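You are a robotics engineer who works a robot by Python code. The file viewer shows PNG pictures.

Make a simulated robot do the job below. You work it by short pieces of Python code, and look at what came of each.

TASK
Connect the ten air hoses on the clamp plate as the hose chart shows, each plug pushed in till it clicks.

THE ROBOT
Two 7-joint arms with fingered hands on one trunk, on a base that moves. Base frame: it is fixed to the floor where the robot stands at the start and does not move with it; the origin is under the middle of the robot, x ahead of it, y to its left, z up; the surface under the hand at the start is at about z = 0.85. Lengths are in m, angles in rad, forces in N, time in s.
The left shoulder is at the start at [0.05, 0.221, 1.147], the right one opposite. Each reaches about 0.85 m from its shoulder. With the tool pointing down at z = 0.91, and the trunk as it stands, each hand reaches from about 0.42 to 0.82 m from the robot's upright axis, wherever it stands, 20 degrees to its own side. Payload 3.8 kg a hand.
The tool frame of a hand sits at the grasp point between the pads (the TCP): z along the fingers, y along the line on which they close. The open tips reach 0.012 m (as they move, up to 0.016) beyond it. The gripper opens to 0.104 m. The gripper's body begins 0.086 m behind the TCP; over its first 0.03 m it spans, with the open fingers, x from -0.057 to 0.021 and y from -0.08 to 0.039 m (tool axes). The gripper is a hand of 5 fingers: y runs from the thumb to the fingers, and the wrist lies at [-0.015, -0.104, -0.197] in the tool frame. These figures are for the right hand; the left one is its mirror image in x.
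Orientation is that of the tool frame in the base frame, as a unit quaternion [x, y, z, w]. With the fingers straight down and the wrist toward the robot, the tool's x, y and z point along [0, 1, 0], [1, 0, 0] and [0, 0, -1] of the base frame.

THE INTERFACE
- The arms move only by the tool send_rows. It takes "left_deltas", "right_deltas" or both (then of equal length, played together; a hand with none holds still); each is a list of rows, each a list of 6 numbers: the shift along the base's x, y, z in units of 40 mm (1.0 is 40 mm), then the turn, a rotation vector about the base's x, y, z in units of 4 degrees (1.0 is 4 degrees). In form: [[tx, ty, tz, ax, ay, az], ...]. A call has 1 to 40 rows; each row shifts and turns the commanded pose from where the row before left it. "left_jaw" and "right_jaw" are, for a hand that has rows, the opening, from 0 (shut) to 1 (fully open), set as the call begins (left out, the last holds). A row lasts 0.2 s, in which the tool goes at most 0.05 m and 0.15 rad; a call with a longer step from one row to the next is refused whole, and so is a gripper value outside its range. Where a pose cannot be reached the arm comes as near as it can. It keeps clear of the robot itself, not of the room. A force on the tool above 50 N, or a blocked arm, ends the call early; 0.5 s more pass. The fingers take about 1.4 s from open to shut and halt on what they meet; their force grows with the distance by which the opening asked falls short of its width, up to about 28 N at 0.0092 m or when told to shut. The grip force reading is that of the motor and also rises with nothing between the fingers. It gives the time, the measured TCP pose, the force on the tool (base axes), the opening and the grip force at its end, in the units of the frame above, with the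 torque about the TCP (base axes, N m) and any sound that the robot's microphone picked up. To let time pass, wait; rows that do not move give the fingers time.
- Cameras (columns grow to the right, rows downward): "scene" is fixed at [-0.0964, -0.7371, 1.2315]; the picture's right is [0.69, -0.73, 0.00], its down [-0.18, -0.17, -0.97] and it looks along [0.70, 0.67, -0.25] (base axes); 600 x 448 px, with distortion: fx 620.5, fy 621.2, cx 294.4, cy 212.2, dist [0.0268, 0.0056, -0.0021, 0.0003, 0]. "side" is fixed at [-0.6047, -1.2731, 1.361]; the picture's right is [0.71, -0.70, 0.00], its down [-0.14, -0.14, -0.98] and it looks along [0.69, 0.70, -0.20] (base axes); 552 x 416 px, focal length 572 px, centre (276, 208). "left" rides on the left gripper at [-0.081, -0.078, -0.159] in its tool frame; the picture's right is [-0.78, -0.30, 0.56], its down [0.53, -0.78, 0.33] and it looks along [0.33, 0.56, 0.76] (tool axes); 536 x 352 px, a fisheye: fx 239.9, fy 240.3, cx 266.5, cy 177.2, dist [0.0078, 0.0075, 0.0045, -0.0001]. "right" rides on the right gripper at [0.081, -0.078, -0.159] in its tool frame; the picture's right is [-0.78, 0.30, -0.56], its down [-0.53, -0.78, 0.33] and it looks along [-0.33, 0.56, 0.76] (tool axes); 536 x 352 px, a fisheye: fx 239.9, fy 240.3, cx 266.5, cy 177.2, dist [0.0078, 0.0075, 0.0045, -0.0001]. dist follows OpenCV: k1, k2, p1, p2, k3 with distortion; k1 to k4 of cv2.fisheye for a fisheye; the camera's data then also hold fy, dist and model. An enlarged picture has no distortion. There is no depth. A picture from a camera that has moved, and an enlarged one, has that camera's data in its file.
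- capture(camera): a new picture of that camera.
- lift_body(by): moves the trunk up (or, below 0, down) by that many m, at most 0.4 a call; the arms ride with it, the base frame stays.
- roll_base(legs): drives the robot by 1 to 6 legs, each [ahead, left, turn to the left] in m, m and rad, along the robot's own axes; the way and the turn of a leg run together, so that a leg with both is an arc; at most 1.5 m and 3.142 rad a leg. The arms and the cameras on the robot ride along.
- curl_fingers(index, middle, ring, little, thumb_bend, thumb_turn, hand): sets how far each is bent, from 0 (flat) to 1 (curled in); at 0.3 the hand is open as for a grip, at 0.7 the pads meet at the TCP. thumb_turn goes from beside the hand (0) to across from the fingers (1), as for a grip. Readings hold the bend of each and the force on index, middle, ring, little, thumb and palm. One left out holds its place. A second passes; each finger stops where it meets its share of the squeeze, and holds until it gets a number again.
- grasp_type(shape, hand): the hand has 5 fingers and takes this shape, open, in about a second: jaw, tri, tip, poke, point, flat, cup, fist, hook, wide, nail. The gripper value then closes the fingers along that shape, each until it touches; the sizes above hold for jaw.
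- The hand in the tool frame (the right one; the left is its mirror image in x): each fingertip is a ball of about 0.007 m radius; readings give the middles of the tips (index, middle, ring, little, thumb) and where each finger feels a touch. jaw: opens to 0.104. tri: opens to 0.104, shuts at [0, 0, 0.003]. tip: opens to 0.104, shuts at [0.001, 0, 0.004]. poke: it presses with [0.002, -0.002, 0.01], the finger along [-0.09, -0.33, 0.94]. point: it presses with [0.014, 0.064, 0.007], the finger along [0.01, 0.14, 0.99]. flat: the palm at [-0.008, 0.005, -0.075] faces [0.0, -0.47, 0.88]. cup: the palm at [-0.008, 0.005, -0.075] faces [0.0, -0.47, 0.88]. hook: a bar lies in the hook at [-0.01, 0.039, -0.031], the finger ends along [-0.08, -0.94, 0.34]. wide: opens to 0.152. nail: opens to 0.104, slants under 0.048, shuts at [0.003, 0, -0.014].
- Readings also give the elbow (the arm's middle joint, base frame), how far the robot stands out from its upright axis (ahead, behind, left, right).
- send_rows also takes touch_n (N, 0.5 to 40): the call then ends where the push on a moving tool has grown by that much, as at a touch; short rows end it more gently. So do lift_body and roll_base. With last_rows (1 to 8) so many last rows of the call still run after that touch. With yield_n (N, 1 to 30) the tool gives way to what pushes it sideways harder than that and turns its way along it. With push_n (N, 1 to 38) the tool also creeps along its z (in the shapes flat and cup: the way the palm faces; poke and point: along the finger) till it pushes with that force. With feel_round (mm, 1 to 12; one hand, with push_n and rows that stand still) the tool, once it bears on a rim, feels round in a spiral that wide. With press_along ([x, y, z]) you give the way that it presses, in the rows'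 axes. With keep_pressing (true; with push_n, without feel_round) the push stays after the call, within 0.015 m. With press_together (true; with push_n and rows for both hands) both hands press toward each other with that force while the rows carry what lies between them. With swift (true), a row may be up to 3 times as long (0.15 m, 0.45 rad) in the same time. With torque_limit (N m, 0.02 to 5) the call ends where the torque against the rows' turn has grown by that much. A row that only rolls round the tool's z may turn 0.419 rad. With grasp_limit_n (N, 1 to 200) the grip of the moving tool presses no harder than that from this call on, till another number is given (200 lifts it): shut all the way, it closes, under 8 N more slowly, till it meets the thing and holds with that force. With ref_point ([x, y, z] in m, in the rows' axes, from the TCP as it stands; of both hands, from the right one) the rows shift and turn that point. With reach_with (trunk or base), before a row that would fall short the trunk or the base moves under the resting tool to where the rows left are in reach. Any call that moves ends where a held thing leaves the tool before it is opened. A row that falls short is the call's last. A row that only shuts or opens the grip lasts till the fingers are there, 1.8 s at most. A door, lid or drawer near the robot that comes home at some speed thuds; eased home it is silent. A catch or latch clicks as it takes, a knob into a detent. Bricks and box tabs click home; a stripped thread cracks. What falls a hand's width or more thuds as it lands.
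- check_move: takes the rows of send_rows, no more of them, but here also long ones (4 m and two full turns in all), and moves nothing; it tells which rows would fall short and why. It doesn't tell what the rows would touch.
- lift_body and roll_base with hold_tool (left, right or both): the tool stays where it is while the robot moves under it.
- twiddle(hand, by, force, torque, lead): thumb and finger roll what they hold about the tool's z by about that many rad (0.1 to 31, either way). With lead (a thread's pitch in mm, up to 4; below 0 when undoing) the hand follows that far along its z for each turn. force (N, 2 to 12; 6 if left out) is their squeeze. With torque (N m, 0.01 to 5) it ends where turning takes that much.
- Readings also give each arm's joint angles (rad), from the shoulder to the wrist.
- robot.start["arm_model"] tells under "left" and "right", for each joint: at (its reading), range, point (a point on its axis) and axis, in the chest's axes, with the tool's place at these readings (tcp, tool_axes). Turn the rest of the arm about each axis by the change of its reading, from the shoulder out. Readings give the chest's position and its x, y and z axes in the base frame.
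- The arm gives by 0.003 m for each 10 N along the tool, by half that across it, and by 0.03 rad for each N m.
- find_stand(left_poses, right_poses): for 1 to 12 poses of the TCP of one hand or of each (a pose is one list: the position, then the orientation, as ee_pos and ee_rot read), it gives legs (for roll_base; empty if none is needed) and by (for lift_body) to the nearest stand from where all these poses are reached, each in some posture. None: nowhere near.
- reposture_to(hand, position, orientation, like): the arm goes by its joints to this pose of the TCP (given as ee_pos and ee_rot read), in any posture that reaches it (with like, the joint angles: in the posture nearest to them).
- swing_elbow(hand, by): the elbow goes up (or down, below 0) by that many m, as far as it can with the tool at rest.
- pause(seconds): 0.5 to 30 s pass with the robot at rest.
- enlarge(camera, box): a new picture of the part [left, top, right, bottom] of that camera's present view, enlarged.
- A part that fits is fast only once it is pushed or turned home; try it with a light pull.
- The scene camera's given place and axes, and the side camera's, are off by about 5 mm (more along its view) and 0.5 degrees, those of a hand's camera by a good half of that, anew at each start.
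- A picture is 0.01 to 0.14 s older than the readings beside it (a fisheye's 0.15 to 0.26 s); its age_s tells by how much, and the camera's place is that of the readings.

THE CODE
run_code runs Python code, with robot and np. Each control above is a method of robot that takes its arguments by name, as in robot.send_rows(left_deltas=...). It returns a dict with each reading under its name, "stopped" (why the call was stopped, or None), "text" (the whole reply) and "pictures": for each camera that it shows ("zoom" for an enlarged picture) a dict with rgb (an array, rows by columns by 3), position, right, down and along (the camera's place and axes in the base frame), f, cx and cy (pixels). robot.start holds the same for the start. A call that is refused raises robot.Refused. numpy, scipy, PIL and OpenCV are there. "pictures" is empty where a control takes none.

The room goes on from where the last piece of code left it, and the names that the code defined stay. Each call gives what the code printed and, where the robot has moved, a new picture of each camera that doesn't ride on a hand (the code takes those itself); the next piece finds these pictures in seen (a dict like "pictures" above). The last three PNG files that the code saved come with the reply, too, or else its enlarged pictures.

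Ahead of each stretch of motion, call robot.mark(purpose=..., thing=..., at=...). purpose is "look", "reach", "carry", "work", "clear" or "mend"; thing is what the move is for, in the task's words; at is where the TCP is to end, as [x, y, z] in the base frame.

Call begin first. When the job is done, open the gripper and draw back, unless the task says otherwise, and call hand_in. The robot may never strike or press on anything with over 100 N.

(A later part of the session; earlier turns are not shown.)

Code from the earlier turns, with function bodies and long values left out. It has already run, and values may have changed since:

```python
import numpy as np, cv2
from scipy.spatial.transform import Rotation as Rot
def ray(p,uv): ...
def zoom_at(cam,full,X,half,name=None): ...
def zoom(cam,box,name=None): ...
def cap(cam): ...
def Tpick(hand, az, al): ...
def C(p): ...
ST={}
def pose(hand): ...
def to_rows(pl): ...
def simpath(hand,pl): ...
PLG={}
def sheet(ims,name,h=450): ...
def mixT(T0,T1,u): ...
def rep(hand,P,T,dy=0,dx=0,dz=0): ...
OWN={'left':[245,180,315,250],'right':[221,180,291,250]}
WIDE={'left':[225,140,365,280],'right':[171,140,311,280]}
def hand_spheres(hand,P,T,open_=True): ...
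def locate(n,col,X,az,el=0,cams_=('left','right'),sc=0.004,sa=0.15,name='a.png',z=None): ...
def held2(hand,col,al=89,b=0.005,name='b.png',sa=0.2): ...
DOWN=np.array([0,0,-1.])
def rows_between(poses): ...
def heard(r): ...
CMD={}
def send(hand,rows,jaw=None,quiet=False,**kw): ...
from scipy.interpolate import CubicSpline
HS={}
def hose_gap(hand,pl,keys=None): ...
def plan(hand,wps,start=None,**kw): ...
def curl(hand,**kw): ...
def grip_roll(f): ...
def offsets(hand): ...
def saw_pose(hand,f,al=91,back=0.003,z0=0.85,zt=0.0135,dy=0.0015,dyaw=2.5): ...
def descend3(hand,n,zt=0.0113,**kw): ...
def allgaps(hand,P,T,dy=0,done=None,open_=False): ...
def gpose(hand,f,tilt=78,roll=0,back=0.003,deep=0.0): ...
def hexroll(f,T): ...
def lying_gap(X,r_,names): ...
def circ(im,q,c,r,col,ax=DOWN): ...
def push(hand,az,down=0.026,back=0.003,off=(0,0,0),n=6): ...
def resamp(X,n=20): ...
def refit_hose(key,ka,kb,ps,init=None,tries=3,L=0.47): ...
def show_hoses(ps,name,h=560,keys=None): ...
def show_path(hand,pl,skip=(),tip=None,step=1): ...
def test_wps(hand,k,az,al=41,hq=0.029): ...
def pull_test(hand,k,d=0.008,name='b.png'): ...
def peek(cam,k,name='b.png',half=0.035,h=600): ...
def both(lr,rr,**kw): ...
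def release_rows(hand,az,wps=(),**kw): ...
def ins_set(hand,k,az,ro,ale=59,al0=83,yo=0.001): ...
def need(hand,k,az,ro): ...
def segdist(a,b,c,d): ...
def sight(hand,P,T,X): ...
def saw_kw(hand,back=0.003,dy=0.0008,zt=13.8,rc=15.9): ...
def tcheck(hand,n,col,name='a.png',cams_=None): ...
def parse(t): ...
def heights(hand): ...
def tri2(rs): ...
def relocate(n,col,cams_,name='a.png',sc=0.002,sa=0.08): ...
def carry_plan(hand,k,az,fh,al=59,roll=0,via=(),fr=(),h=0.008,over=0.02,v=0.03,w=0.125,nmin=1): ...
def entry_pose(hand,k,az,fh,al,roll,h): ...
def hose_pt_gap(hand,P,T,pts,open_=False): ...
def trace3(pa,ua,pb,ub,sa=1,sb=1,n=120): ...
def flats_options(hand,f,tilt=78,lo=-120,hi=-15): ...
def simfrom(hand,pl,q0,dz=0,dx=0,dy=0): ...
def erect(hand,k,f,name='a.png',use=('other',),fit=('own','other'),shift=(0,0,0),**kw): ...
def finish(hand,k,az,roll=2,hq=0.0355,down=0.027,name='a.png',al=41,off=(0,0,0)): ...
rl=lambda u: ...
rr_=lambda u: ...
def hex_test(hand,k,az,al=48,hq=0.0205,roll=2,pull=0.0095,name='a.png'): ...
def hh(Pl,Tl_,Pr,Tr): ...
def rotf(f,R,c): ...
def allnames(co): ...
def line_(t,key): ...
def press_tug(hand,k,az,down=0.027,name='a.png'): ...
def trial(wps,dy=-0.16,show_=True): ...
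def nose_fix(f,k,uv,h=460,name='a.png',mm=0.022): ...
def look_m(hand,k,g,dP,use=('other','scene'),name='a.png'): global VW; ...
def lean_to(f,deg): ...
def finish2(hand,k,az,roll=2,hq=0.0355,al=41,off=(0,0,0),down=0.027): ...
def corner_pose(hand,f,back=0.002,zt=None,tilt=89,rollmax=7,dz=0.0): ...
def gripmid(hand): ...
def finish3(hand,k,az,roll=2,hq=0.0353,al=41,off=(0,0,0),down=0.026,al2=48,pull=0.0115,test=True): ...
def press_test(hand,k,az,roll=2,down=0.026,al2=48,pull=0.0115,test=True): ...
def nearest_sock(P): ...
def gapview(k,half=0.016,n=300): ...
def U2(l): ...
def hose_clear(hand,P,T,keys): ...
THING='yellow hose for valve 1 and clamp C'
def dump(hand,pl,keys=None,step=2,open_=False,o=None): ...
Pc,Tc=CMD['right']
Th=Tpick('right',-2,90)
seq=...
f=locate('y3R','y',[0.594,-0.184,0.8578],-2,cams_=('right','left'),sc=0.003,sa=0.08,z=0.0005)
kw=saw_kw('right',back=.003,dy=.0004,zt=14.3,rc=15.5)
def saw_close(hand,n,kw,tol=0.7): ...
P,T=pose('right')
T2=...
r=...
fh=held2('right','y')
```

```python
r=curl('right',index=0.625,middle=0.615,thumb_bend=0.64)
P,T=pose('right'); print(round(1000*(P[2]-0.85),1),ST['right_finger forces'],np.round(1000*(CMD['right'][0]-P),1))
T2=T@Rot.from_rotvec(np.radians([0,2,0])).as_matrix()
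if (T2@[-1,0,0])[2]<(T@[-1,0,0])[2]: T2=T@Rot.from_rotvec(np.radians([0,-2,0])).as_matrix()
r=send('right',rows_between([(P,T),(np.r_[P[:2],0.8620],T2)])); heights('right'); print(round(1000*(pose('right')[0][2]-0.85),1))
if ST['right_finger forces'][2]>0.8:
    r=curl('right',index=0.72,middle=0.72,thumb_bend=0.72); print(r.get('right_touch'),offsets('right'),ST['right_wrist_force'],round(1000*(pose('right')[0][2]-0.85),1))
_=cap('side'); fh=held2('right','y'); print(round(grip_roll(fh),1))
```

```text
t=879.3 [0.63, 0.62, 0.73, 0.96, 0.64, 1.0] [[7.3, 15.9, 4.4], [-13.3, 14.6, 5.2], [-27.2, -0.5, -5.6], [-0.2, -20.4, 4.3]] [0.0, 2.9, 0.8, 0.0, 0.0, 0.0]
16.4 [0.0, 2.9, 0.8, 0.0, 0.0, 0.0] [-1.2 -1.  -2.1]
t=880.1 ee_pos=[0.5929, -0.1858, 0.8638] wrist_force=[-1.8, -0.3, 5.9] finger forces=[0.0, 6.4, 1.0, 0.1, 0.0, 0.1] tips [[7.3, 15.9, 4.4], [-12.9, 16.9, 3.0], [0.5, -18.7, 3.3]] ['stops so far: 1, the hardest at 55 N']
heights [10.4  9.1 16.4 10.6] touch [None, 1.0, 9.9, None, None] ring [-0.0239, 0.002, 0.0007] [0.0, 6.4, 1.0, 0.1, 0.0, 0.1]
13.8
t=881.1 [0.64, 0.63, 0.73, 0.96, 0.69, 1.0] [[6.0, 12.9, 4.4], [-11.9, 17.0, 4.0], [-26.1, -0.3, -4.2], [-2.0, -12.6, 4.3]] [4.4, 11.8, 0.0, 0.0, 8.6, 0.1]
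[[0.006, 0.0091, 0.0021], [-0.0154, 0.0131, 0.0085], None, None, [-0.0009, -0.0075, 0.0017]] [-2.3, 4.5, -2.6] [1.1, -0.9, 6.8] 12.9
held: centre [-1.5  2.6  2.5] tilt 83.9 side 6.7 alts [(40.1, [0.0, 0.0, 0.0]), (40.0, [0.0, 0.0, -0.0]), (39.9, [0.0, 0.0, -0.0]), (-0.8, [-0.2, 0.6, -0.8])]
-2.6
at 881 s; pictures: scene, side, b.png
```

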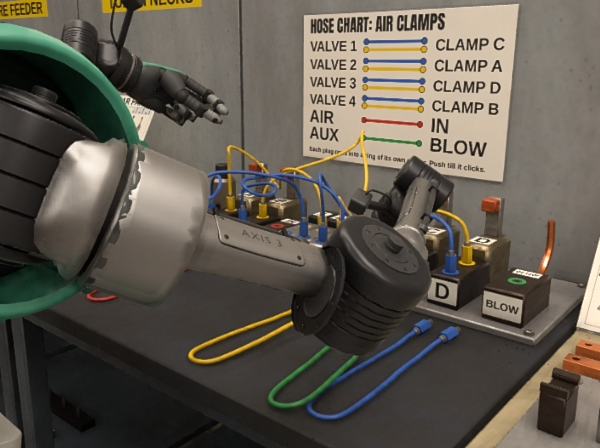

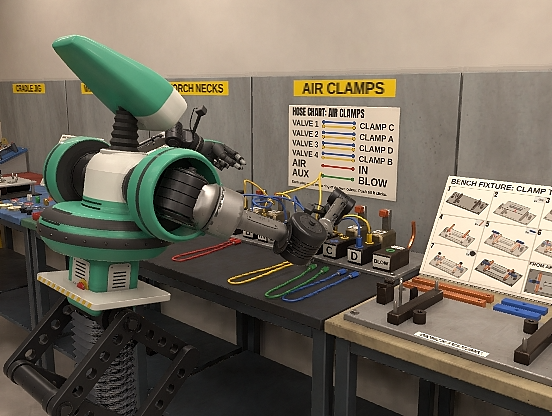

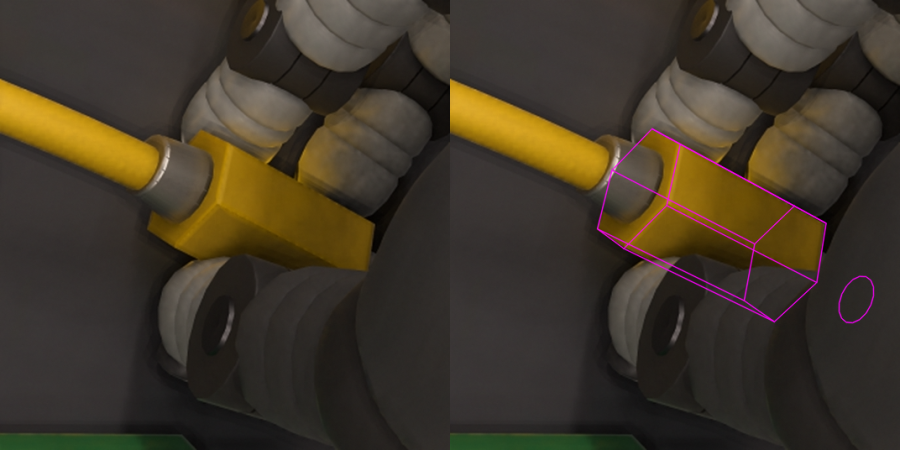

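```python
robot.mark(purpose='carry',thing=THING,at=[0.56,-0.17,0.99])
Pc,Tc=CMD['right']; P,T=pose('right')
r=send('right',rows_between([(Pc,Tc),(P+[0,0,0.002],T),(P+[0,0,0.008],T),(P+[-0.001,0,0.018],T),(P+[-0.003,0,0.032],T)])); print(r.get('right_touch'),offsets('right') if r.get('right_touch') else None,ST['right_bend'])
_=cap('side'); fh=held2('right','y',al=84); print(round(grip_roll(fh),1))
```

```text
t=882.5 ee_pos=[0.5936, -0.1865, 0.8818] wrist_force=[0.0, -0.5, -1.3] finger forces=[0.1, 0.4, 1.2, 0.0, 0.0, 0.0] tips [[6.1, 6.4, 2.9], [-11.9, 17.0, 4.0], [1.9, -5.6, 2.5]] ['stops so far: 1, the hardest at 55 N', 'stopped in row 4 (right hand): the held thing left the tool; the commanded pose is now the measured one']
[None, [-0.0119, 0.0117, 0.0013], [-0.0224, 0.0034, -0.0001], None, None] [None, -2.7, None] [0.7, 0.62, 0.73, 0.96, 0.71, 1.0]
held: centre [-0.1  6.  -2.8] tilt 77.6 side 18.3 alts [(-4.5, [0.0, 0.0, 0.0]), (-5.9, [3.0, -2.5, 0.4]), (-6.4, [2.8, -2.7, 0.6]), (-16.0, [1.6, -1.8, 0.3])]
20.9
at 883 s; pictures: scene, side, b.png
```

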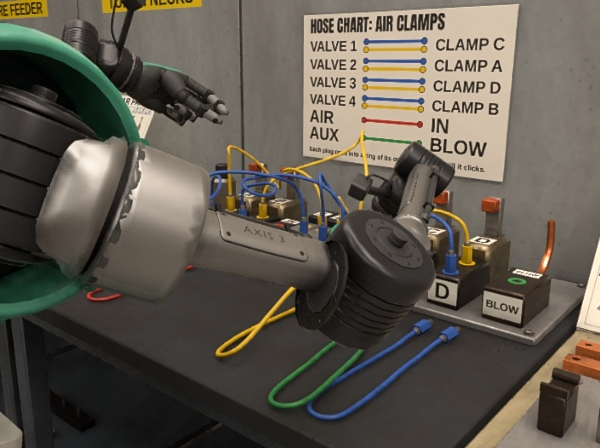

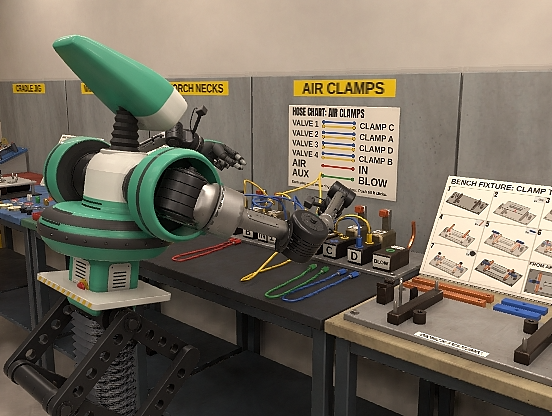

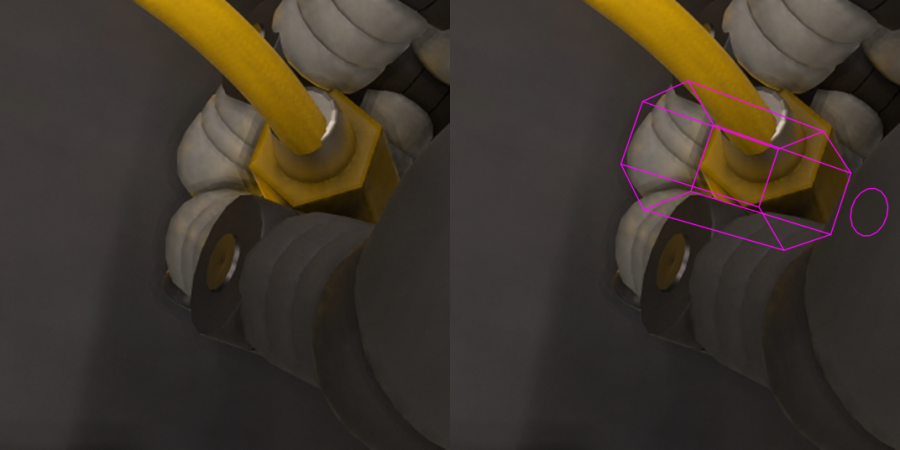

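```python
S1=cap('scene'); D1=cap('side'); fl=cap('left'); fr_=cap('right')
zl=zoom('left',[250,240,380,352]); zr=zoom('right',[20,40,320,340]); zd=zoom('side',[235,225,335,300])
sheet([zl,zr,zd],'a.png',450)
sheet([fl,fr_],'b.png',460)
```

```text
at 883 s; pictures: a.png, b.png
```

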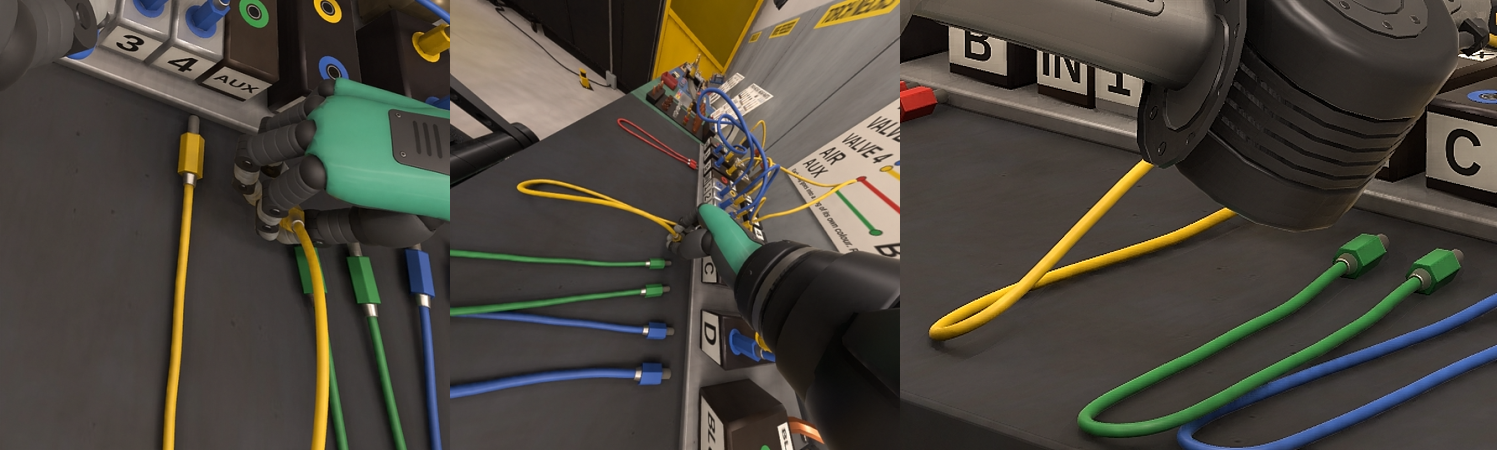

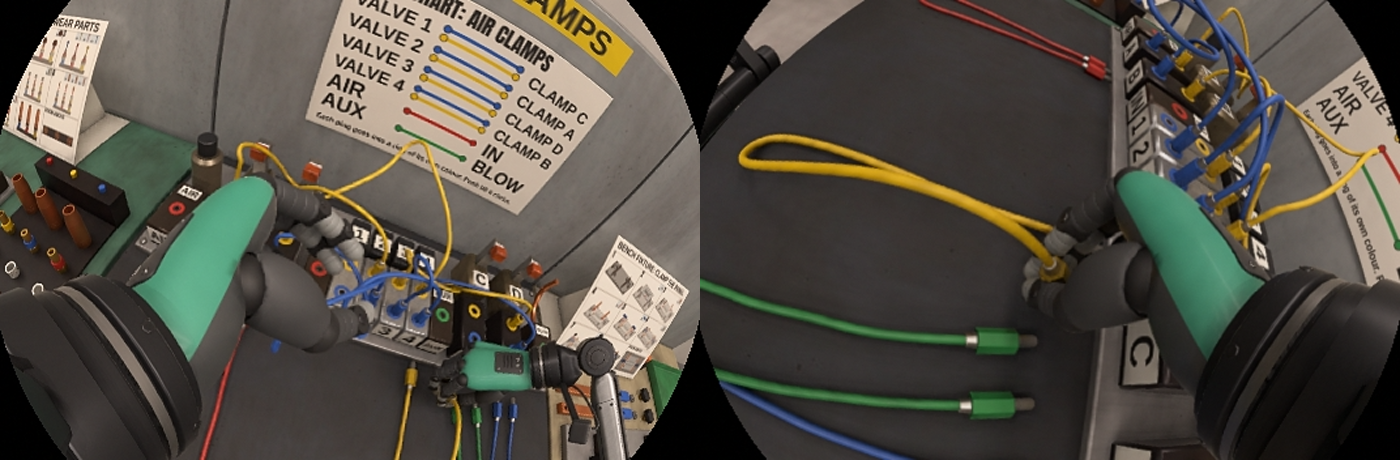

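```python
s1=536/450
A_=trace3(zl,[(298,228),(312,255),(319,300),(321,360),(319,420),(317,449)],fr_,np.array([(1050-700,262),(1030-700,238),(990-700,212),(940-700,190),(900-700,178),(875-700,173)])*352/460,s1,1)
A_=resamp(A_,12); print(np.round(A_,3).tolist())
B_=trace3(zd,np.array([(1148,163),(1100,207),(1050,262),(1000,308),(960,330),(935,333)])-[900,0],fr_,np.array([(900,178),(850,168),(800,167),(770,167),(750,164),(741,158)])*352/460-[700*352/460,0],416/450,1); print(np.round(resamp(B_,6),3).tolist())
f2=locate('y3L','y',[0.612,-0.146,0.8575],-5,cams_=('left',),sc=0.008,sa=0.1,z=0.0005,name='c.png')
```

```text
len 0.107 mean miss 0.0002
[[0.586, -0.185, 0.906], [0.579, -0.185, 0.913], [0.571, -0.185, 0.919], [0.562, -0.185, 0.923], [0.553, -0.185, 0.925], [0.543, -0.185, 0.926], [0.533, -0.184, 0.927], [0.523, -0.185, 0.927], [0.514, -0.185, 0.926], [0.504, -0.185, 0.924], [0.495, -0.186, 0.922], [0.485, -0.186, 0.919]]
len 0.164 mean miss 0.0013
[[0.492, -0.174, 0.91], [0.466, -0.19, 0.916], [0.435, -0.2, 0.91], [0.408, -0.199, 0.892], [0.382, -0.192, 0.873], [0.357, -0.179, 0.857]]
y3L [ 0.622  -0.1313  0.8576] az 2.6 el 0.7 roll 40 cost -46.0 
[(46.0, [0.0, 0.0, 0.0]), (45.0, [-0.1, 0.0, 0.4]), (42.5, [0.0, 0.0, 0.2]), (39.5, [0.0, -0.0, 0.1])]
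at 883 s; pictures: c.png
```

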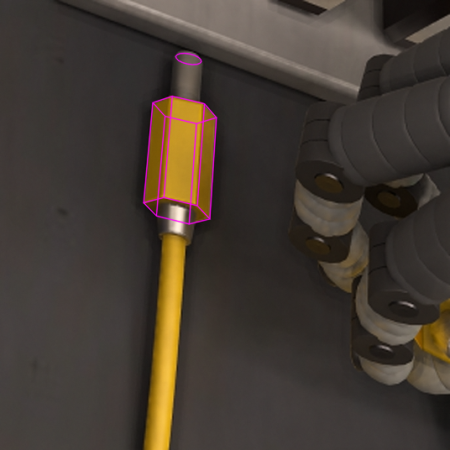

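```python
def hose_T(hand,d,roll,pitch,flip):
    # d: unit direction along the hose toward the plug; flip=+1 plug on ring side
    d=np.array(d,float)/np.linalg.norm(d); s=1 if hand=='left' else -1; x=s*flip*d
    z=DOWN-(DOWN@d)*d; z/=np.linalg.norm(z); z=Rot.from_rotvec(np.radians(roll)*d).apply(z); T_=np.c_[x,np.cross(z,x),z]
    return T_@Rot.from_rotvec([0,np.radians(pitch),0]).as_matrix()
Xh=np.array([0.505,-0.185,0.9245]); dh=np.array([1,0,0.18])
for flip in(1,-1):
    for ro in(0,-20,-35,-50,-65):
        for pi_ in(-25,0,25):
            T_=hose_T('left',dh,ro,pi_,flip); P_=Xh-T_@np.array([0,-0.0005,0.001]); X_,r_2=hand_spheres('left',P_,T_)
            gap=hh(P_,T_,*pose('right')); zmin=(X_[:,2]-r_2).min()-0.85
            if gap>0.015 and zmin>0.01:
                rp=rep('left',P_,T_)
                if rp: print(flip,ro,pi_,'gap %.0f zmin %.0f'%(1000*gap,1000*zmin),hose_clear('left',P_,T_,['2Ab','4Bb']),'wrist',np.round(P_+T_@[0.015,-0.104,-0.197],2),rp)
```

```text
1 0 0 gap 35 zmin 63 [131, 96] wrist [ 0.48 -0.08  1.12] ([1.44, 0.41, -1.33, 1.66, 1.43, -1.06, -0.45], 0.81, [0.34, 0.21, 1.08])
1 0 25 gap 51 zmin 60 [170, 145] wrist [ 0.4  -0.08  1.09] ([1.46, 0.51, -1.48, 1.97, 0.86, -0.9, -0.18], 0.55, [0.33, 0.24, 1.08])
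1 -20 0 gap 36 zmin 58 [62, 49] wrist [ 0.49 -0.02  1.08] ([2.14, 0.39, -2.3, 1.71, 0.28, 0.34, 1.24], 0.27, [0.33, 0.21, 1.24])
1 -20 25 gap 58 zmin 59 [117, 116] wrist [ 0.41 -0.02  1.05] ([1.53, 0.69, -1.67, 2.01, 0.7, -0.37, 0.07], 0.51, [0.31, 0.28, 1.1])
1 -35 0 gap 36 zmin 54 [22, 29] wrist [0.5  0.01 1.03] ([1.75, 0.61, -1.95, 1.67, 0.04, 0.44, 1.19], 0.61, [0.32, 0.27, 1.14])
1 -35 25 gap 59 zmin 54 [92, 106] wrist [0.42 0.01 1.  ] ([1.39, 0.76, -1.64, 1.96, -0.21, -0.06, 0.93], 0.55, [0.29, 0.3, 1.07])
1 -50 0 gap 34 zmin 50 [16, 35] wrist [0.51 0.03 0.97] ([1.21, 0.64, -1.39, 1.56, -0.31, 0.65, 1.24], 0.95, [0.29, 0.27, 1.03])
1 -50 25 gap 57 zmin 36 [87, 109] wrist [0.43 0.02 0.95] ([0.67, 0.61, -0.93, 1.85, -0.93, 0.32, 1.3], 0.66, [0.21, 0.27, 0.94])
1 -65 0 gap 32 zmin 25 [44, 62] wrist [0.52 0.04 0.92] ([0.75, 0.4, -0.81, 1.39, -0.66, 0.99, 1.29], 0.8, [0.24, 0.22, 0.93])
-1 0 -25 gap 25 zmin 60 [209, 167] wrist [ 0.38 -0.29  1.08] ([1.95, -0.28, -1.99, 1.37, -1.75, 1.85, 0.2], 0.12, [0.34, 0.01, 1.2])
-1 -20 0 gap 36 zmin 56 [182, 136] wrist [ 0.45 -0.21  1.14] ([1.91, 0.01, -1.81, 1.42, 1.58, -1.63, 2.98], 0.03, [0.36, 0.1, 1.2])
-1 -35 -25 gap 59 zmin 49 [192, 154] wrist [ 0.37 -0.17  1.11] ([0.91, 0.02, -1.0, 1.84, 0.19, -2.01, 2.87], 0.0, [0.28, 0.1, 0.95])
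-1 -35 0 gap 54 zmin 52 [171, 127] wrist [ 0.45 -0.16  1.14] ([1.44, 0.19, -1.29, 1.61, 1.12, -1.79, 2.88], 0.12, [0.35, 0.15, 1.07])
-1 -35 25 gap 38 zmin 52 [157, 105] wrist [ 0.54 -0.16  1.15] ([1.63, 0.07, -1.46, 1.19, 1.57, -1.78, 2.43], 0.22, [0.36, 0.12, 1.13])
-1 -50 -25 gap 57 zmin 42 [160, 126] wrist [ 0.38 -0.12  1.09] ([0.53, -0.12, -0.7, 1.97, -0.05, -1.83, 2.56], 0.17, [0.2, 0.07, 0.89])
-1 -50 0 gap 52 zmin 46 [140, 89] wrist [ 0.45 -0.1   1.13] ([1.18, 0.29, -1.05, 1.75, 1.01, -1.68, 2.75], 0.25, [0.32, 0.18, 1.01])
-1 -50 25 gap 38 zmin 45 [128, 76] wrist [ 0.54 -0.11  1.13] ([1.42, 0.2, -1.2, 1.34, 1.44, -1.72, 2.33], 0.28, [0.35, 0.15, 1.07])
-1 -65 -25 gap 56 zmin 32 [111, 90] wrist [ 0.38 -0.07  1.07] ([0.39, -0.1, -0.56, 2.05, 0.12, -1.63, 2.52], 0.3, [0.16, 0.08, 0.87])
-1 -65 0 gap 50 zmin 37 [90, 43] wrist [ 0.46 -0.05  1.1 ] ([0.98, 0.36, -0.88, 1.82, 1.02, -1.51, 2.6], 0.4, [0.29, 0.2, 0.97])
-1 -65 25 gap 33 zmin 39 [82, 38] wrist [ 0.54 -0.06  1.11] ([1.41, 0.35, -1.26, 1.42, 1.64, -1.46, 2.18], 0.54, [0.34, 0.2, 1.07])
at 883 s; pictures: none, as the robot has not moved
```

```python
Th=hose_T('left',dh,0,18,1); Ph=Xh-Th@np.array([0,-0.0005,0.0005]); P,T=pose('left')
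pl=plan('left',[(np.array([0.50,-0.06,1.11]),mixT(T,Th,0.5)),(Ph-0.08*Th[:,2],Th),(Ph-0.02*Th[:,2],Th,0.02)],v=0.032,w=0.135); dump('left',pl,step=3); gaps=[int(1000*hh(*a,*pose('right'))) for a in pl[0]]; print(gaps)
assert min(gaps)>25 and min(hose_gap('left',pl))>10
robot.mark(purpose='reach',thing=THING,at=list(map(float,Ph)))
r=send('left',to_rows(pl),jaw=0.3)
D1=cap('side'); zl=zoom('left',WIDE['left']); zr=zoom('right',[100,60,320,280]); sheet([zl,zr],'a.png',560)
```

```text
[0.55  0.047 1.13 ] [225 235 215 200] {} [ 1.24  1.15 -0.77  2.29  0.87 -1.2   1.98] [0.2  0.38 1.1 ] 
[0.535 0.015 1.124] [229 241 216 203] {} [ 1.26  1.14 -0.81  2.31  0.89 -1.09  1.67] [0.2  0.38 1.1 ] 
[ 0.519 -0.02   1.117] [235 249 219 207] {} [ 1.32  1.09 -0.87  2.3   0.95 -1.01  1.3 ] [0.22 0.37 1.1 ] 
[ 0.503 -0.055  1.11 ] [242 244 228 216] {} [ 1.39  1.   -0.95  2.27  1.05 -0.99  0.91] [0.24 0.35 1.11] 
[ 0.491 -0.094  1.079] [226 213 220 210] {} [ 1.44  0.88 -1.06  2.22  1.09 -0.99  0.55] [0.27 0.33 1.11] 
[ 0.48  -0.134  1.042] [185 179 215 208] {} [ 1.5   0.73 -1.18  2.15  1.12 -1.01  0.22] [0.3  0.3  1.11] 
[ 0.47  -0.174  1.006] [143 145 224 221] {} [ 1.56  0.56 -1.31  2.06  1.13 -1.05 -0.09] [0.33 0.25 1.11] 
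[ 0.486 -0.186  0.959] [ 95 100 203 203] {} [ 1.52  0.5  -1.4   1.97  1.08 -1.   -0.22] [0.33 0.24 1.1 ] 
[ 0.495 -0.186  0.943] [ 78  83 193 191] {} [ 1.49  0.5  -1.42  1.93  1.06 -0.96 -0.24] [0.33 0.24 1.09] 
[246, 240, 232, 225, 219, 209, 200, 192, 184, 174, 158, 139, 120, 103, 86, 72, 60, 50, 47, 44, 37, 36, 38, 40]
t=888.4 ee_pos=[0.4949, -0.1856, 0.9429] wrist_force=[0.1, 0.1, -0.9] finger forces=[0.0, 0.0, 0.0, 0.1, 0.1, 0.0] tips [[-8.8, 21.4, 3.7], [8.8, 23.0, 4.5], [0.4, -23.6, 2.8]] ['stops so far: 1, the hardest at 55 N']
at 888 s; pictures: scene, side, a.png
```

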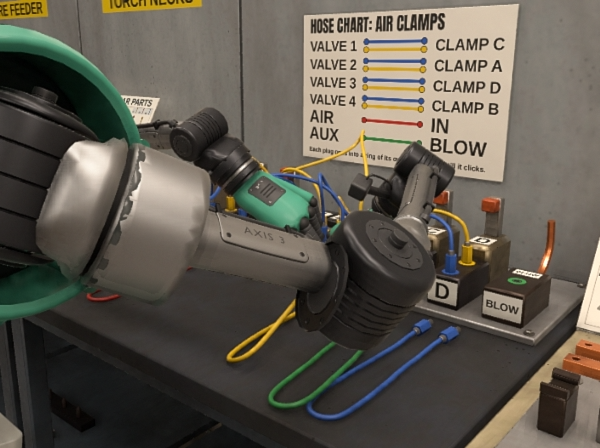

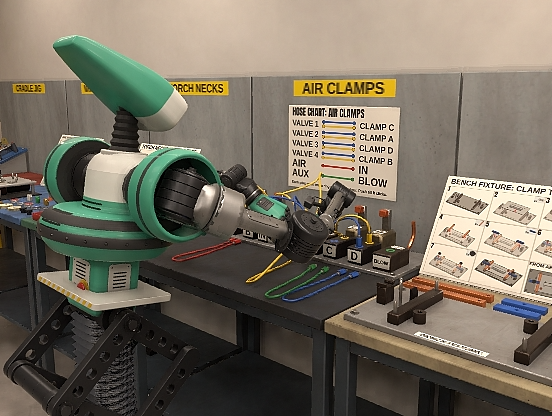

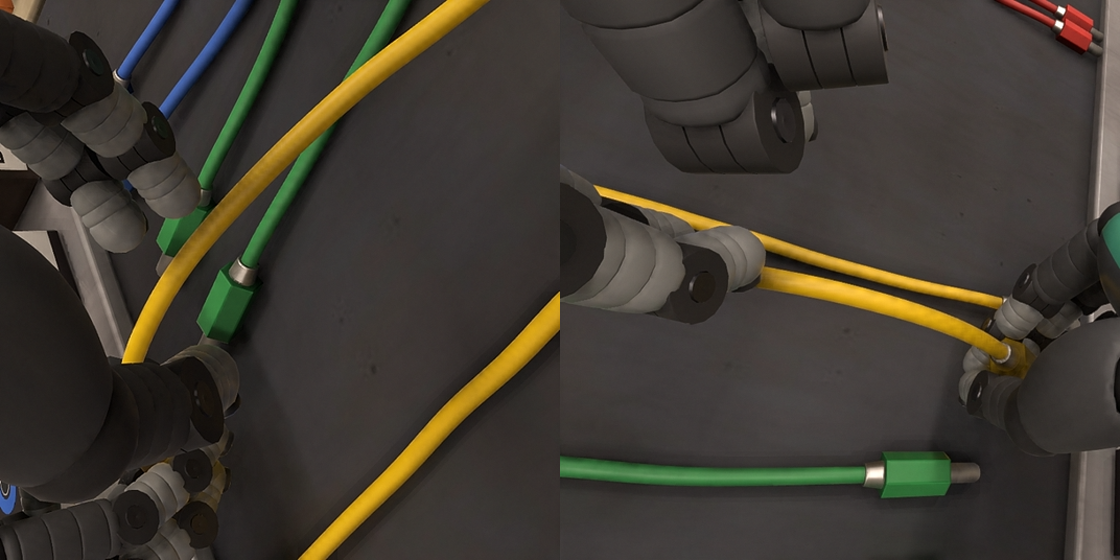

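```python
s1=536/560
def near_curve(pa,u,pb,ub,sa,sb):
    ra=ray(C(pa),np.array(u)*sa); ub=np.array(ub,float)*sb; d_=np.r_[0,np.cumsum(np.linalg.norm(np.diff(ub,axis=0),axis=1))]; Ub=CubicSpline(d_,ub)(np.linspace(-0.3*d_[-1],1.05*d_[-1],200))
    res=[tri2([ra,ray(C(pb),v)]) for v in Ub]; i=int(np.argmin([x[1][0] for x in res])); return res[i][0],res[i][1][0],i
P,T=pose('left')
for u in[(135,352),(150,310),(180,262),(220,213),(270,160)]:
    X,e,i=near_curve(zl,u,zr,[(765-560,279),(830-560,288),(900-560,305),(960-560,328),(1005-560,352)],s1,s1); print(np.round(X,4),round(e,4),i,np.round(1000*T.T@(X-P),1))
```

```text
[ 0.5485 -0.1943  0.9233] 0.0 131 [38.   8.8 42.6]
[ 0.5309 -0.198   0.9255] 0.0001 96 [23.5 12.5 32.4]
[ 0.5126 -0.202   0.9236] 0.0 54 [ 6.4 16.4 25.4]
[ 0.4957 -0.2059  0.9186] 0.0 12 [-10.8  20.2  21.7]
[ 0.4852 -0.2081  0.9092] 0.0057 0 [-24.5  22.4  25.1]
at 888 s; pictures: none, as the robot has not moved
```

```python
Xh=np.array([0.503,-0.2042,0.9212]); dh=np.array([0.96,0.22,0.22]); Th=hose_T('left',dh,-6,17,1); Ph=Xh-Th@np.array([0,-0.0005,0.0005])
pl=plan('left',[(Ph-0.016*Th[:,2],Th),(Ph,Th,0.01)],v=0.012,w=0.08); gaps=[int(1000*hh(*a,*pose('right'))) for a in pl[0]]; print(gaps,np.round(simpath('left',pl)[-1][0],2))
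assert min(gaps)>15
r=send('left',to_rows(pl)); _=cap('side'); za=zoom('left',OWN['left'])
r=send('left',[[0]*6]*2,jaw=0.0,grasp_limit_n=14); print(r.get('left_touch'),ST['left_grip_force'],ST['left_finger_gap'])
_=cap('side'); sheet([za,zoom('left',OWN['left']),zoom('right',[100,100,320,320])],'a.png',450)
```

```text
[40, 38, 37, 37, 39, 41, 42] [ 1.4   0.44 -1.43  1.95  0.71 -0.98  0.11]
t=890.5 ee_pos=[0.5027, -0.2057, 0.9228] wrist_force=[0.2, 0.5, 0.3] finger forces=[0.0, 0.0, 0.1, 0.1, 0.0, 0.0] tips [[-8.8, 21.4, 3.7], [8.8, 23.0, 4.5], [0.4, -23.6, 2.8]] ['stops so far: 1, the hardest at 55 N']
t=892.9 ee_pos=[0.5031, -0.2058, 0.9233] wrist_force=[0.9, -0.3, 0.0] finger forces=[0.0, 0.1, 0.0, 0.1, 0.0, 0.1] tips [[-9.5, 1.6, 3.9], [5.5, 3.7, 4.1], [-1.0, -9.9, 4.4]] ['stops so far: 1, the hardest at 55 N', 'stopped in row 2 (right hand): the held thing left the tool; the commanded pose is now the measured one']
None 13.9 0.0002
at 893 s; pictures: scene, side, a.png
```

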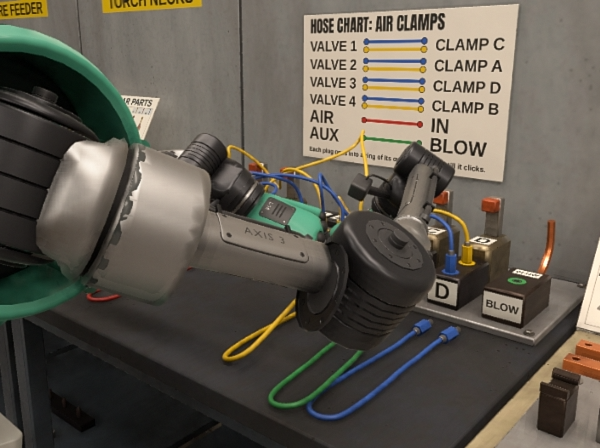

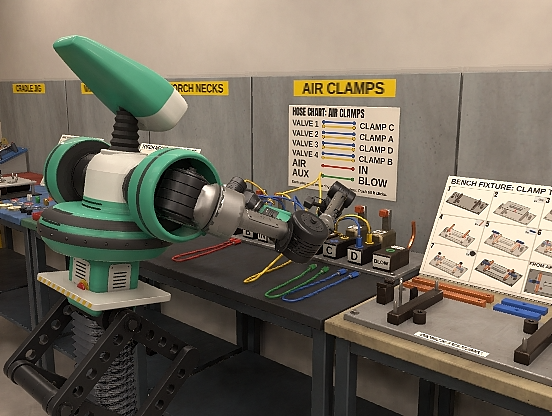

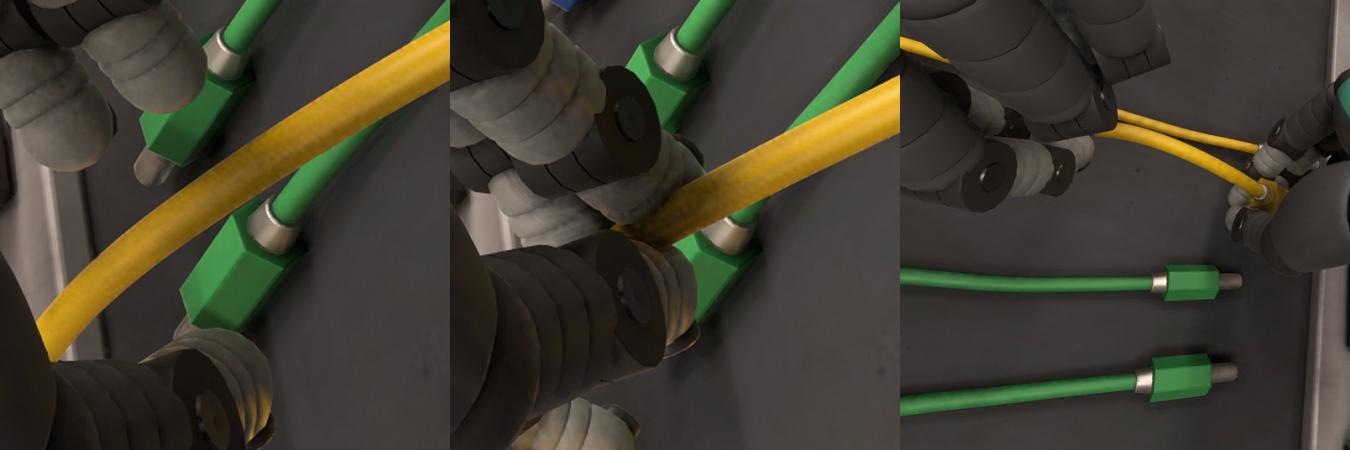

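```python
P,T=pose('right'); CMD['right']=(P,T)
robot.mark(purpose='mend',thing=THING,at=list(map(float,P+[0.005,0,0.06])))
r=send('right',[[0]*6]*3+to_rows(plan('right',[(P+[0.005,0,0.06],T)],v=0.02)),jaw=0.28,grasp_limit_n=200); print(heard(r),r.get('right_touch'))
_=cap('side'); zr=zoom('right',[130,110,330,310]); zl=zoom('left',[170,140,370,340]); sheet([zr,zl],'b.png',500)
```

```text
t=896.1 ee_pos=[0.5993, -0.1865, 0.9432] wrist_force=[0.3, 0.4, -0.8] finger forces=[0.1, 0.2, 0.0, 0.0, 0.0, 0.1] tips [[7.8, 21.8, 4.5], [-9.1, 21.8, 3.9], [-0.1, -23.0, 3.0]] ['stops so far: 1, the hardest at 55 N']
[] None
at 896 s; pictures: scene, side, b.png
```

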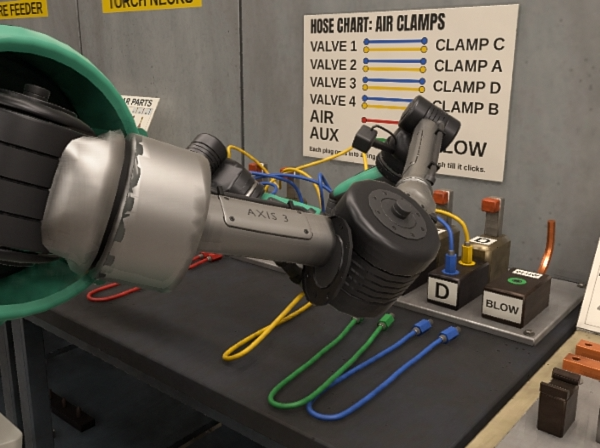

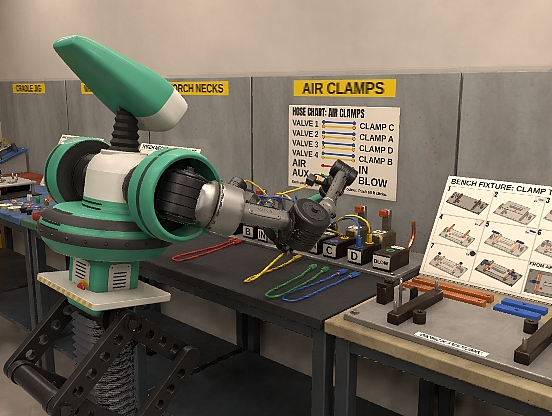

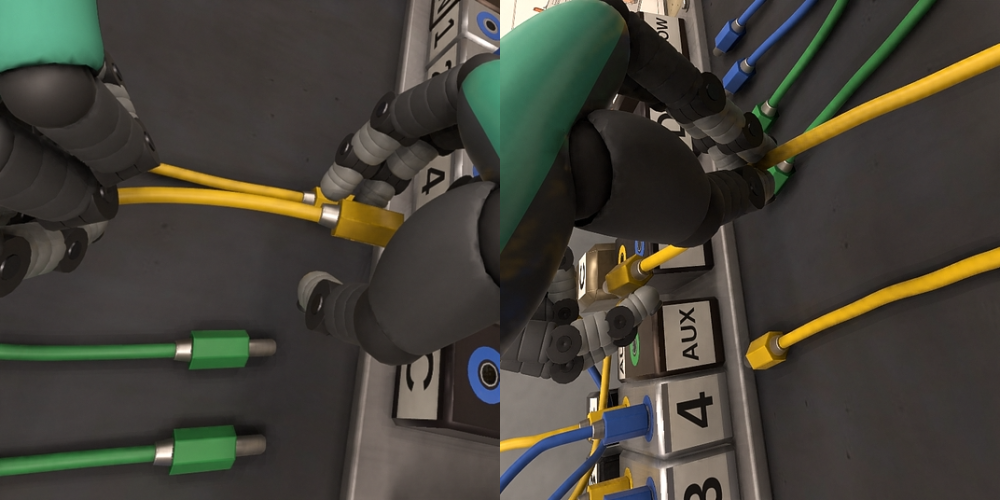

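```python
X,e=tri2([ray(C(zr),np.array([366,224])*536/500),ray(C(zl),np.array([127,275])*536/500)]); print(np.round(X,4),e)
f=locate('y3R','y',X,8,el=5,cams_=('right','left'),sc=0.004,sa=0.2)
P,T=pose('right'); print('in tool',np.round(T.T@(f['c']-P)*1000,1),'tilt %.1f'%np.degrees(np.arccos(f['ax']@T[:,2])),'side %.1f'%np.degrees(np.arcsin(f['ax']@T[:,1])),'hexroll',hexroll(f,T))
for ro in np.arange(-180,180,1.0):
    Pg,Tg=gpose('right',f,78,ro)
    if abs(hexroll(f,Tg))>29.4 and Tg[2,2]<-0.4: print(ro,np.round(np.degrees(Rot.from_matrix(Tg@T.T).as_rotvec())),rep('right',Pg,Tg),int(1000*hh(*pose('left'),Pg,Tg)),allgaps('right',Pg,Tg,0.006),hose_clear('right',Pg,Tg,['4Bb','3Db','3Dy','2Ab']))
```

```text
[ 0.6087 -0.178   0.9437] [7.602207136332615e-05, 7.602207136337376e-05]
y3R [ 0.6091 -0.1776  0.9431] az 4.8 el 12.1 roll -9 cost -69.9 
[(69.9, [0.0, 0.0, 0.0]), (68.8, [-0.0, -0.0, 0.0]), (68.2, [-0.0, -0.1, -0.0]), (66.8, [-0.0, -0.0, 0.1])]
in tool [-8.7  9.9 -1. ] tilt 109.5 side 10.9 hexroll -7.287960644984743
-40.0 [-41. -30.  13.] ([1.66, 0.42, -1.48, 1.51, 1.17, -1.47, -0.69], 0.54, [0.35, -0.41, 1.13]) -14 [57 68 67 61] [52, 73, 124, 98]
-39.0 [-40. -30.  13.] ([1.65, 0.43, -1.47, 1.51, 1.17, -1.46, -0.69], 0.55, [0.35, -0.41, 1.13]) -12 [57 69 67 62] [53, 73, 124, 99]
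20.0 [ 20. -32.   9.] ([0.96, 0.61, -0.61, 1.51, 1.7, -1.19, -1.35], 0.82, [0.27, -0.47, 0.99]) 28 [68 65 89 92] [92, 116, 120, 152]
21.0 [ 21. -32.   9.] ([0.95, 0.6, -0.59, 1.5, 1.71, -1.19, -1.36], 0.82, [0.27, -0.47, 0.99]) 28 [69 65 89 92] [93, 115, 120, 152]
at 896 s; pictures: a.png
```

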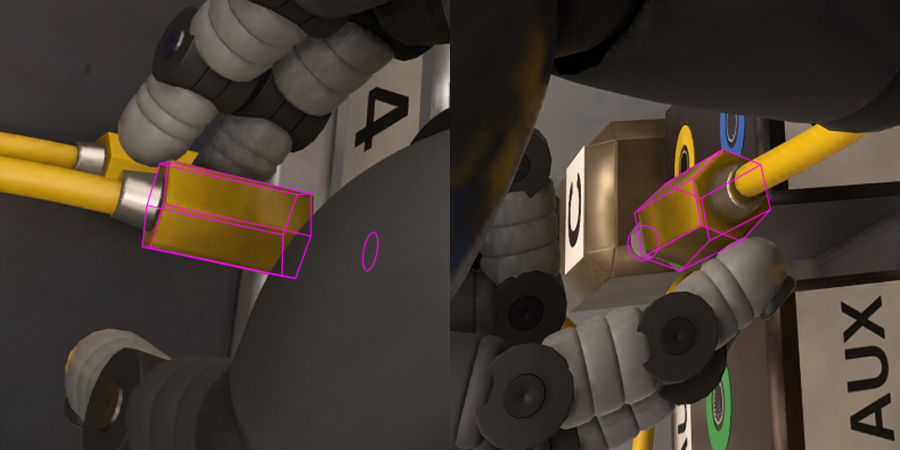

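```python
Pg,Tg=gpose('right',f,78,20.5); Pg=Pg+0.002*Tg[:,1]
pl=plan('right',[(Pg,Tg)],v=0.006,w=0.11); print([int(1000*hh(*pose('left'),*a)) for a in pl[0]])
robot.mark(purpose='reach',thing=THING,at=list(map(float,Pg)))
r=send('right',to_rows(pl)); print(r.get('right_touch'))
def intool(hand,f):
    P,T=pose(hand); c=T.T@(f['c']-P); print('in tool',np.round(c*1000,1),'tilt %.1f'%np.degrees(np.arccos(f['ax']@T[:,2])),'side %.1f'%np.degrees(np.arcsin(f['ax']@T[:,1])),'hexroll %.1f'%hexroll(f,T)); return c
_=cap('side'); f=relocate('y3R','y',('right','left'),sc=0.004,sa=0.1); c=intool('right',f)
```

```text
[58, 58, 56, 52, 48, 41, 34, 30, 28]
t=898.5 ee_pos=[0.6037, -0.1763, 0.9467] wrist_force=[-0.4, 0.7, 0.5] finger forces=[0.0, 0.0, 0.0, 0.1, 0.1, 0.0] tips [[7.8, 21.8, 4.5], [-9.1, 21.8, 3.9], [-0.1, -23.0, 3.0]] ['stops so far: 1, the hardest at 55 N']
None
y3R [ 0.6082 -0.1798  0.9487] az 3.4 el 4.9 roll -0 cost 10.8 
[(-10.8, [0.0, 0.0, 0.0]), (-10.9, [0.0, -0.0, -0.0]), (-11.8, [0.2, -0.0, -0.0]), (-12.1, [-0.7, 2.8, 3.4])]
in tool [-4.9 -3.2 -1.3] tilt 71.7 side -3.6 hexroll -20.5
at 898 s; pictures: scene, side, a.png
```

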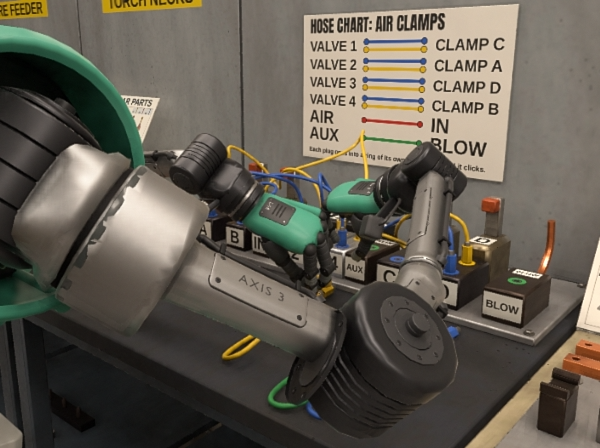

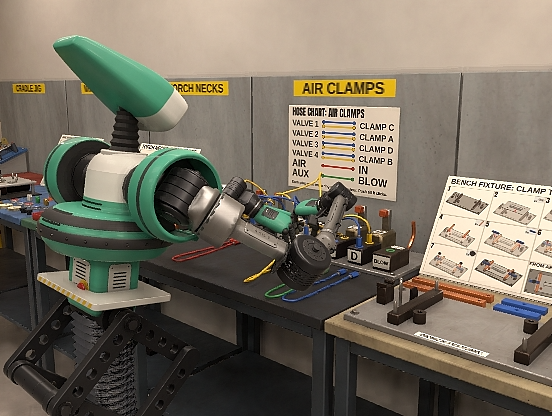

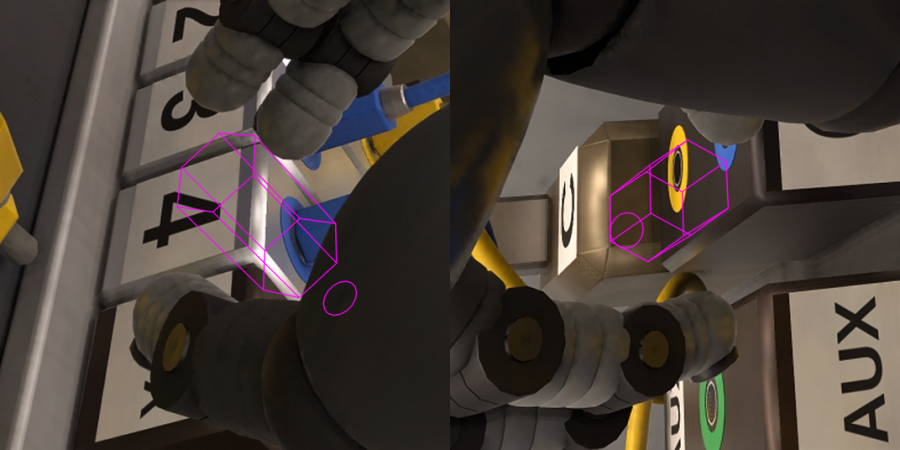

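```python
zr=zoom('right',[100,110,320,330]); zl=zoom('left',[170,140,370,340]); sheet([zr,zl],'b.png',560)
```

```text
at 898 s; pictures: b.png
```

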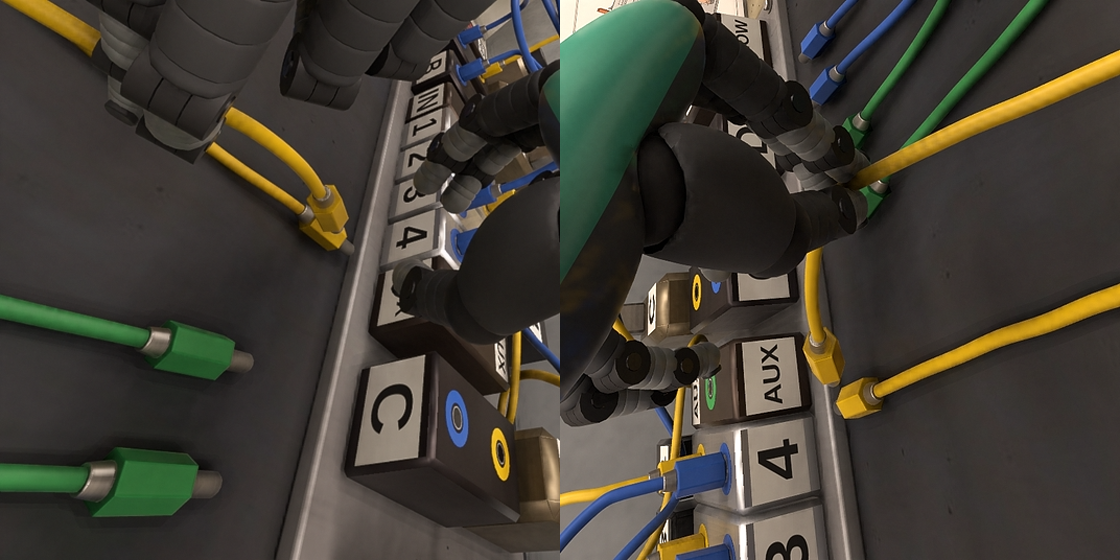

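```python
X,e=tri2([ray(C(zr),np.array([330,207])*536/560),ray(C(zl),np.array([824-560,357])*536/560)]); print(np.round(X,4),e)
Xr,e=tri2([ray(C(zr),np.array([318,190])*536/560),ray(C(zl),np.array([818-560,333])*536/560)]); d=(X-Xr)/np.linalg.norm(X-Xr); print(d)
f=locate('y3R','y',X,np.degrees(np.arctan2(d[1],d[0])),el=np.degrees(np.arcsin(d[2])),cams_=('right','left'),sc=0.003,sa=0.25)
P,T=pose('right')
def flats_list(hand,f,tilt=78,other=None):
    P,T=pose(hand); oh='left' if hand=='right' else 'right'; other=pose(oh) if other is None else other; last=-999
    for ro in np.arange(-180,180,1.0):
        Pg,Tg=gpose(hand,f,tilt,ro)
        if abs(hexroll(f,Tg))>29.4 and Tg[2,2]<0.1 and ro-last>3:
            last=ro; X_,r_2=hand_spheres(hand,Pg,Tg); gap=hh(*other,Pg,Tg) if hand=='right' else hh(Pg,Tg,*other)
            print(ro,'turn',np.round(np.degrees(Rot.from_matrix(Tg@T.T).as_rotvec())),'z',np.round(Tg[:,2],2),rep(hand,Pg,Tg),'hands',int(1000*gap),allgaps(hand,Pg,Tg,0.006),{k:v for k,v in zip(HS,hose_clear(hand,Pg,Tg,list(HS))) if v<20})
flats_list('right',f)
```

```text
[ 0.5945 -0.1495  0.8888] [0.0002825178149991841, 0.0002825178149990373]
[ 0.78665227  0.43625861 -0.43687142]
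y3R [ 0.5943 -0.1505  0.8885] az 27.2 el -30.2 roll 37 cost -47.6 
[(47.6, [0.0, 0.0, 0.0]), (46.9, [0.1, 0.0, 0.1]), (46.7, [0.0, 0.0, 0.0]), (45.7, [0.0, 0.1, 0.0])]
-53.0 turn [-82.  15.  30.] z [ 0.25 -0.75 -0.61] ([1.6, -0.28, -1.61, 0.38, 1.34, -1.86, -1.62], 0.12, [0.34, -0.21, 1.11]) hands 64 [15 30 64 59] {'4Bb': -34}
7.0 turn [-25.  37.  24.] z [-0.33 -0.03 -0.94] None hands 77 [32 25 30 27] {}
67.0 turn [34. 51. 13.] z [-0.42  0.8  -0.43] None hands 79 [ 40 -21   5  29] {}
at 898 s; pictures: a.png
```

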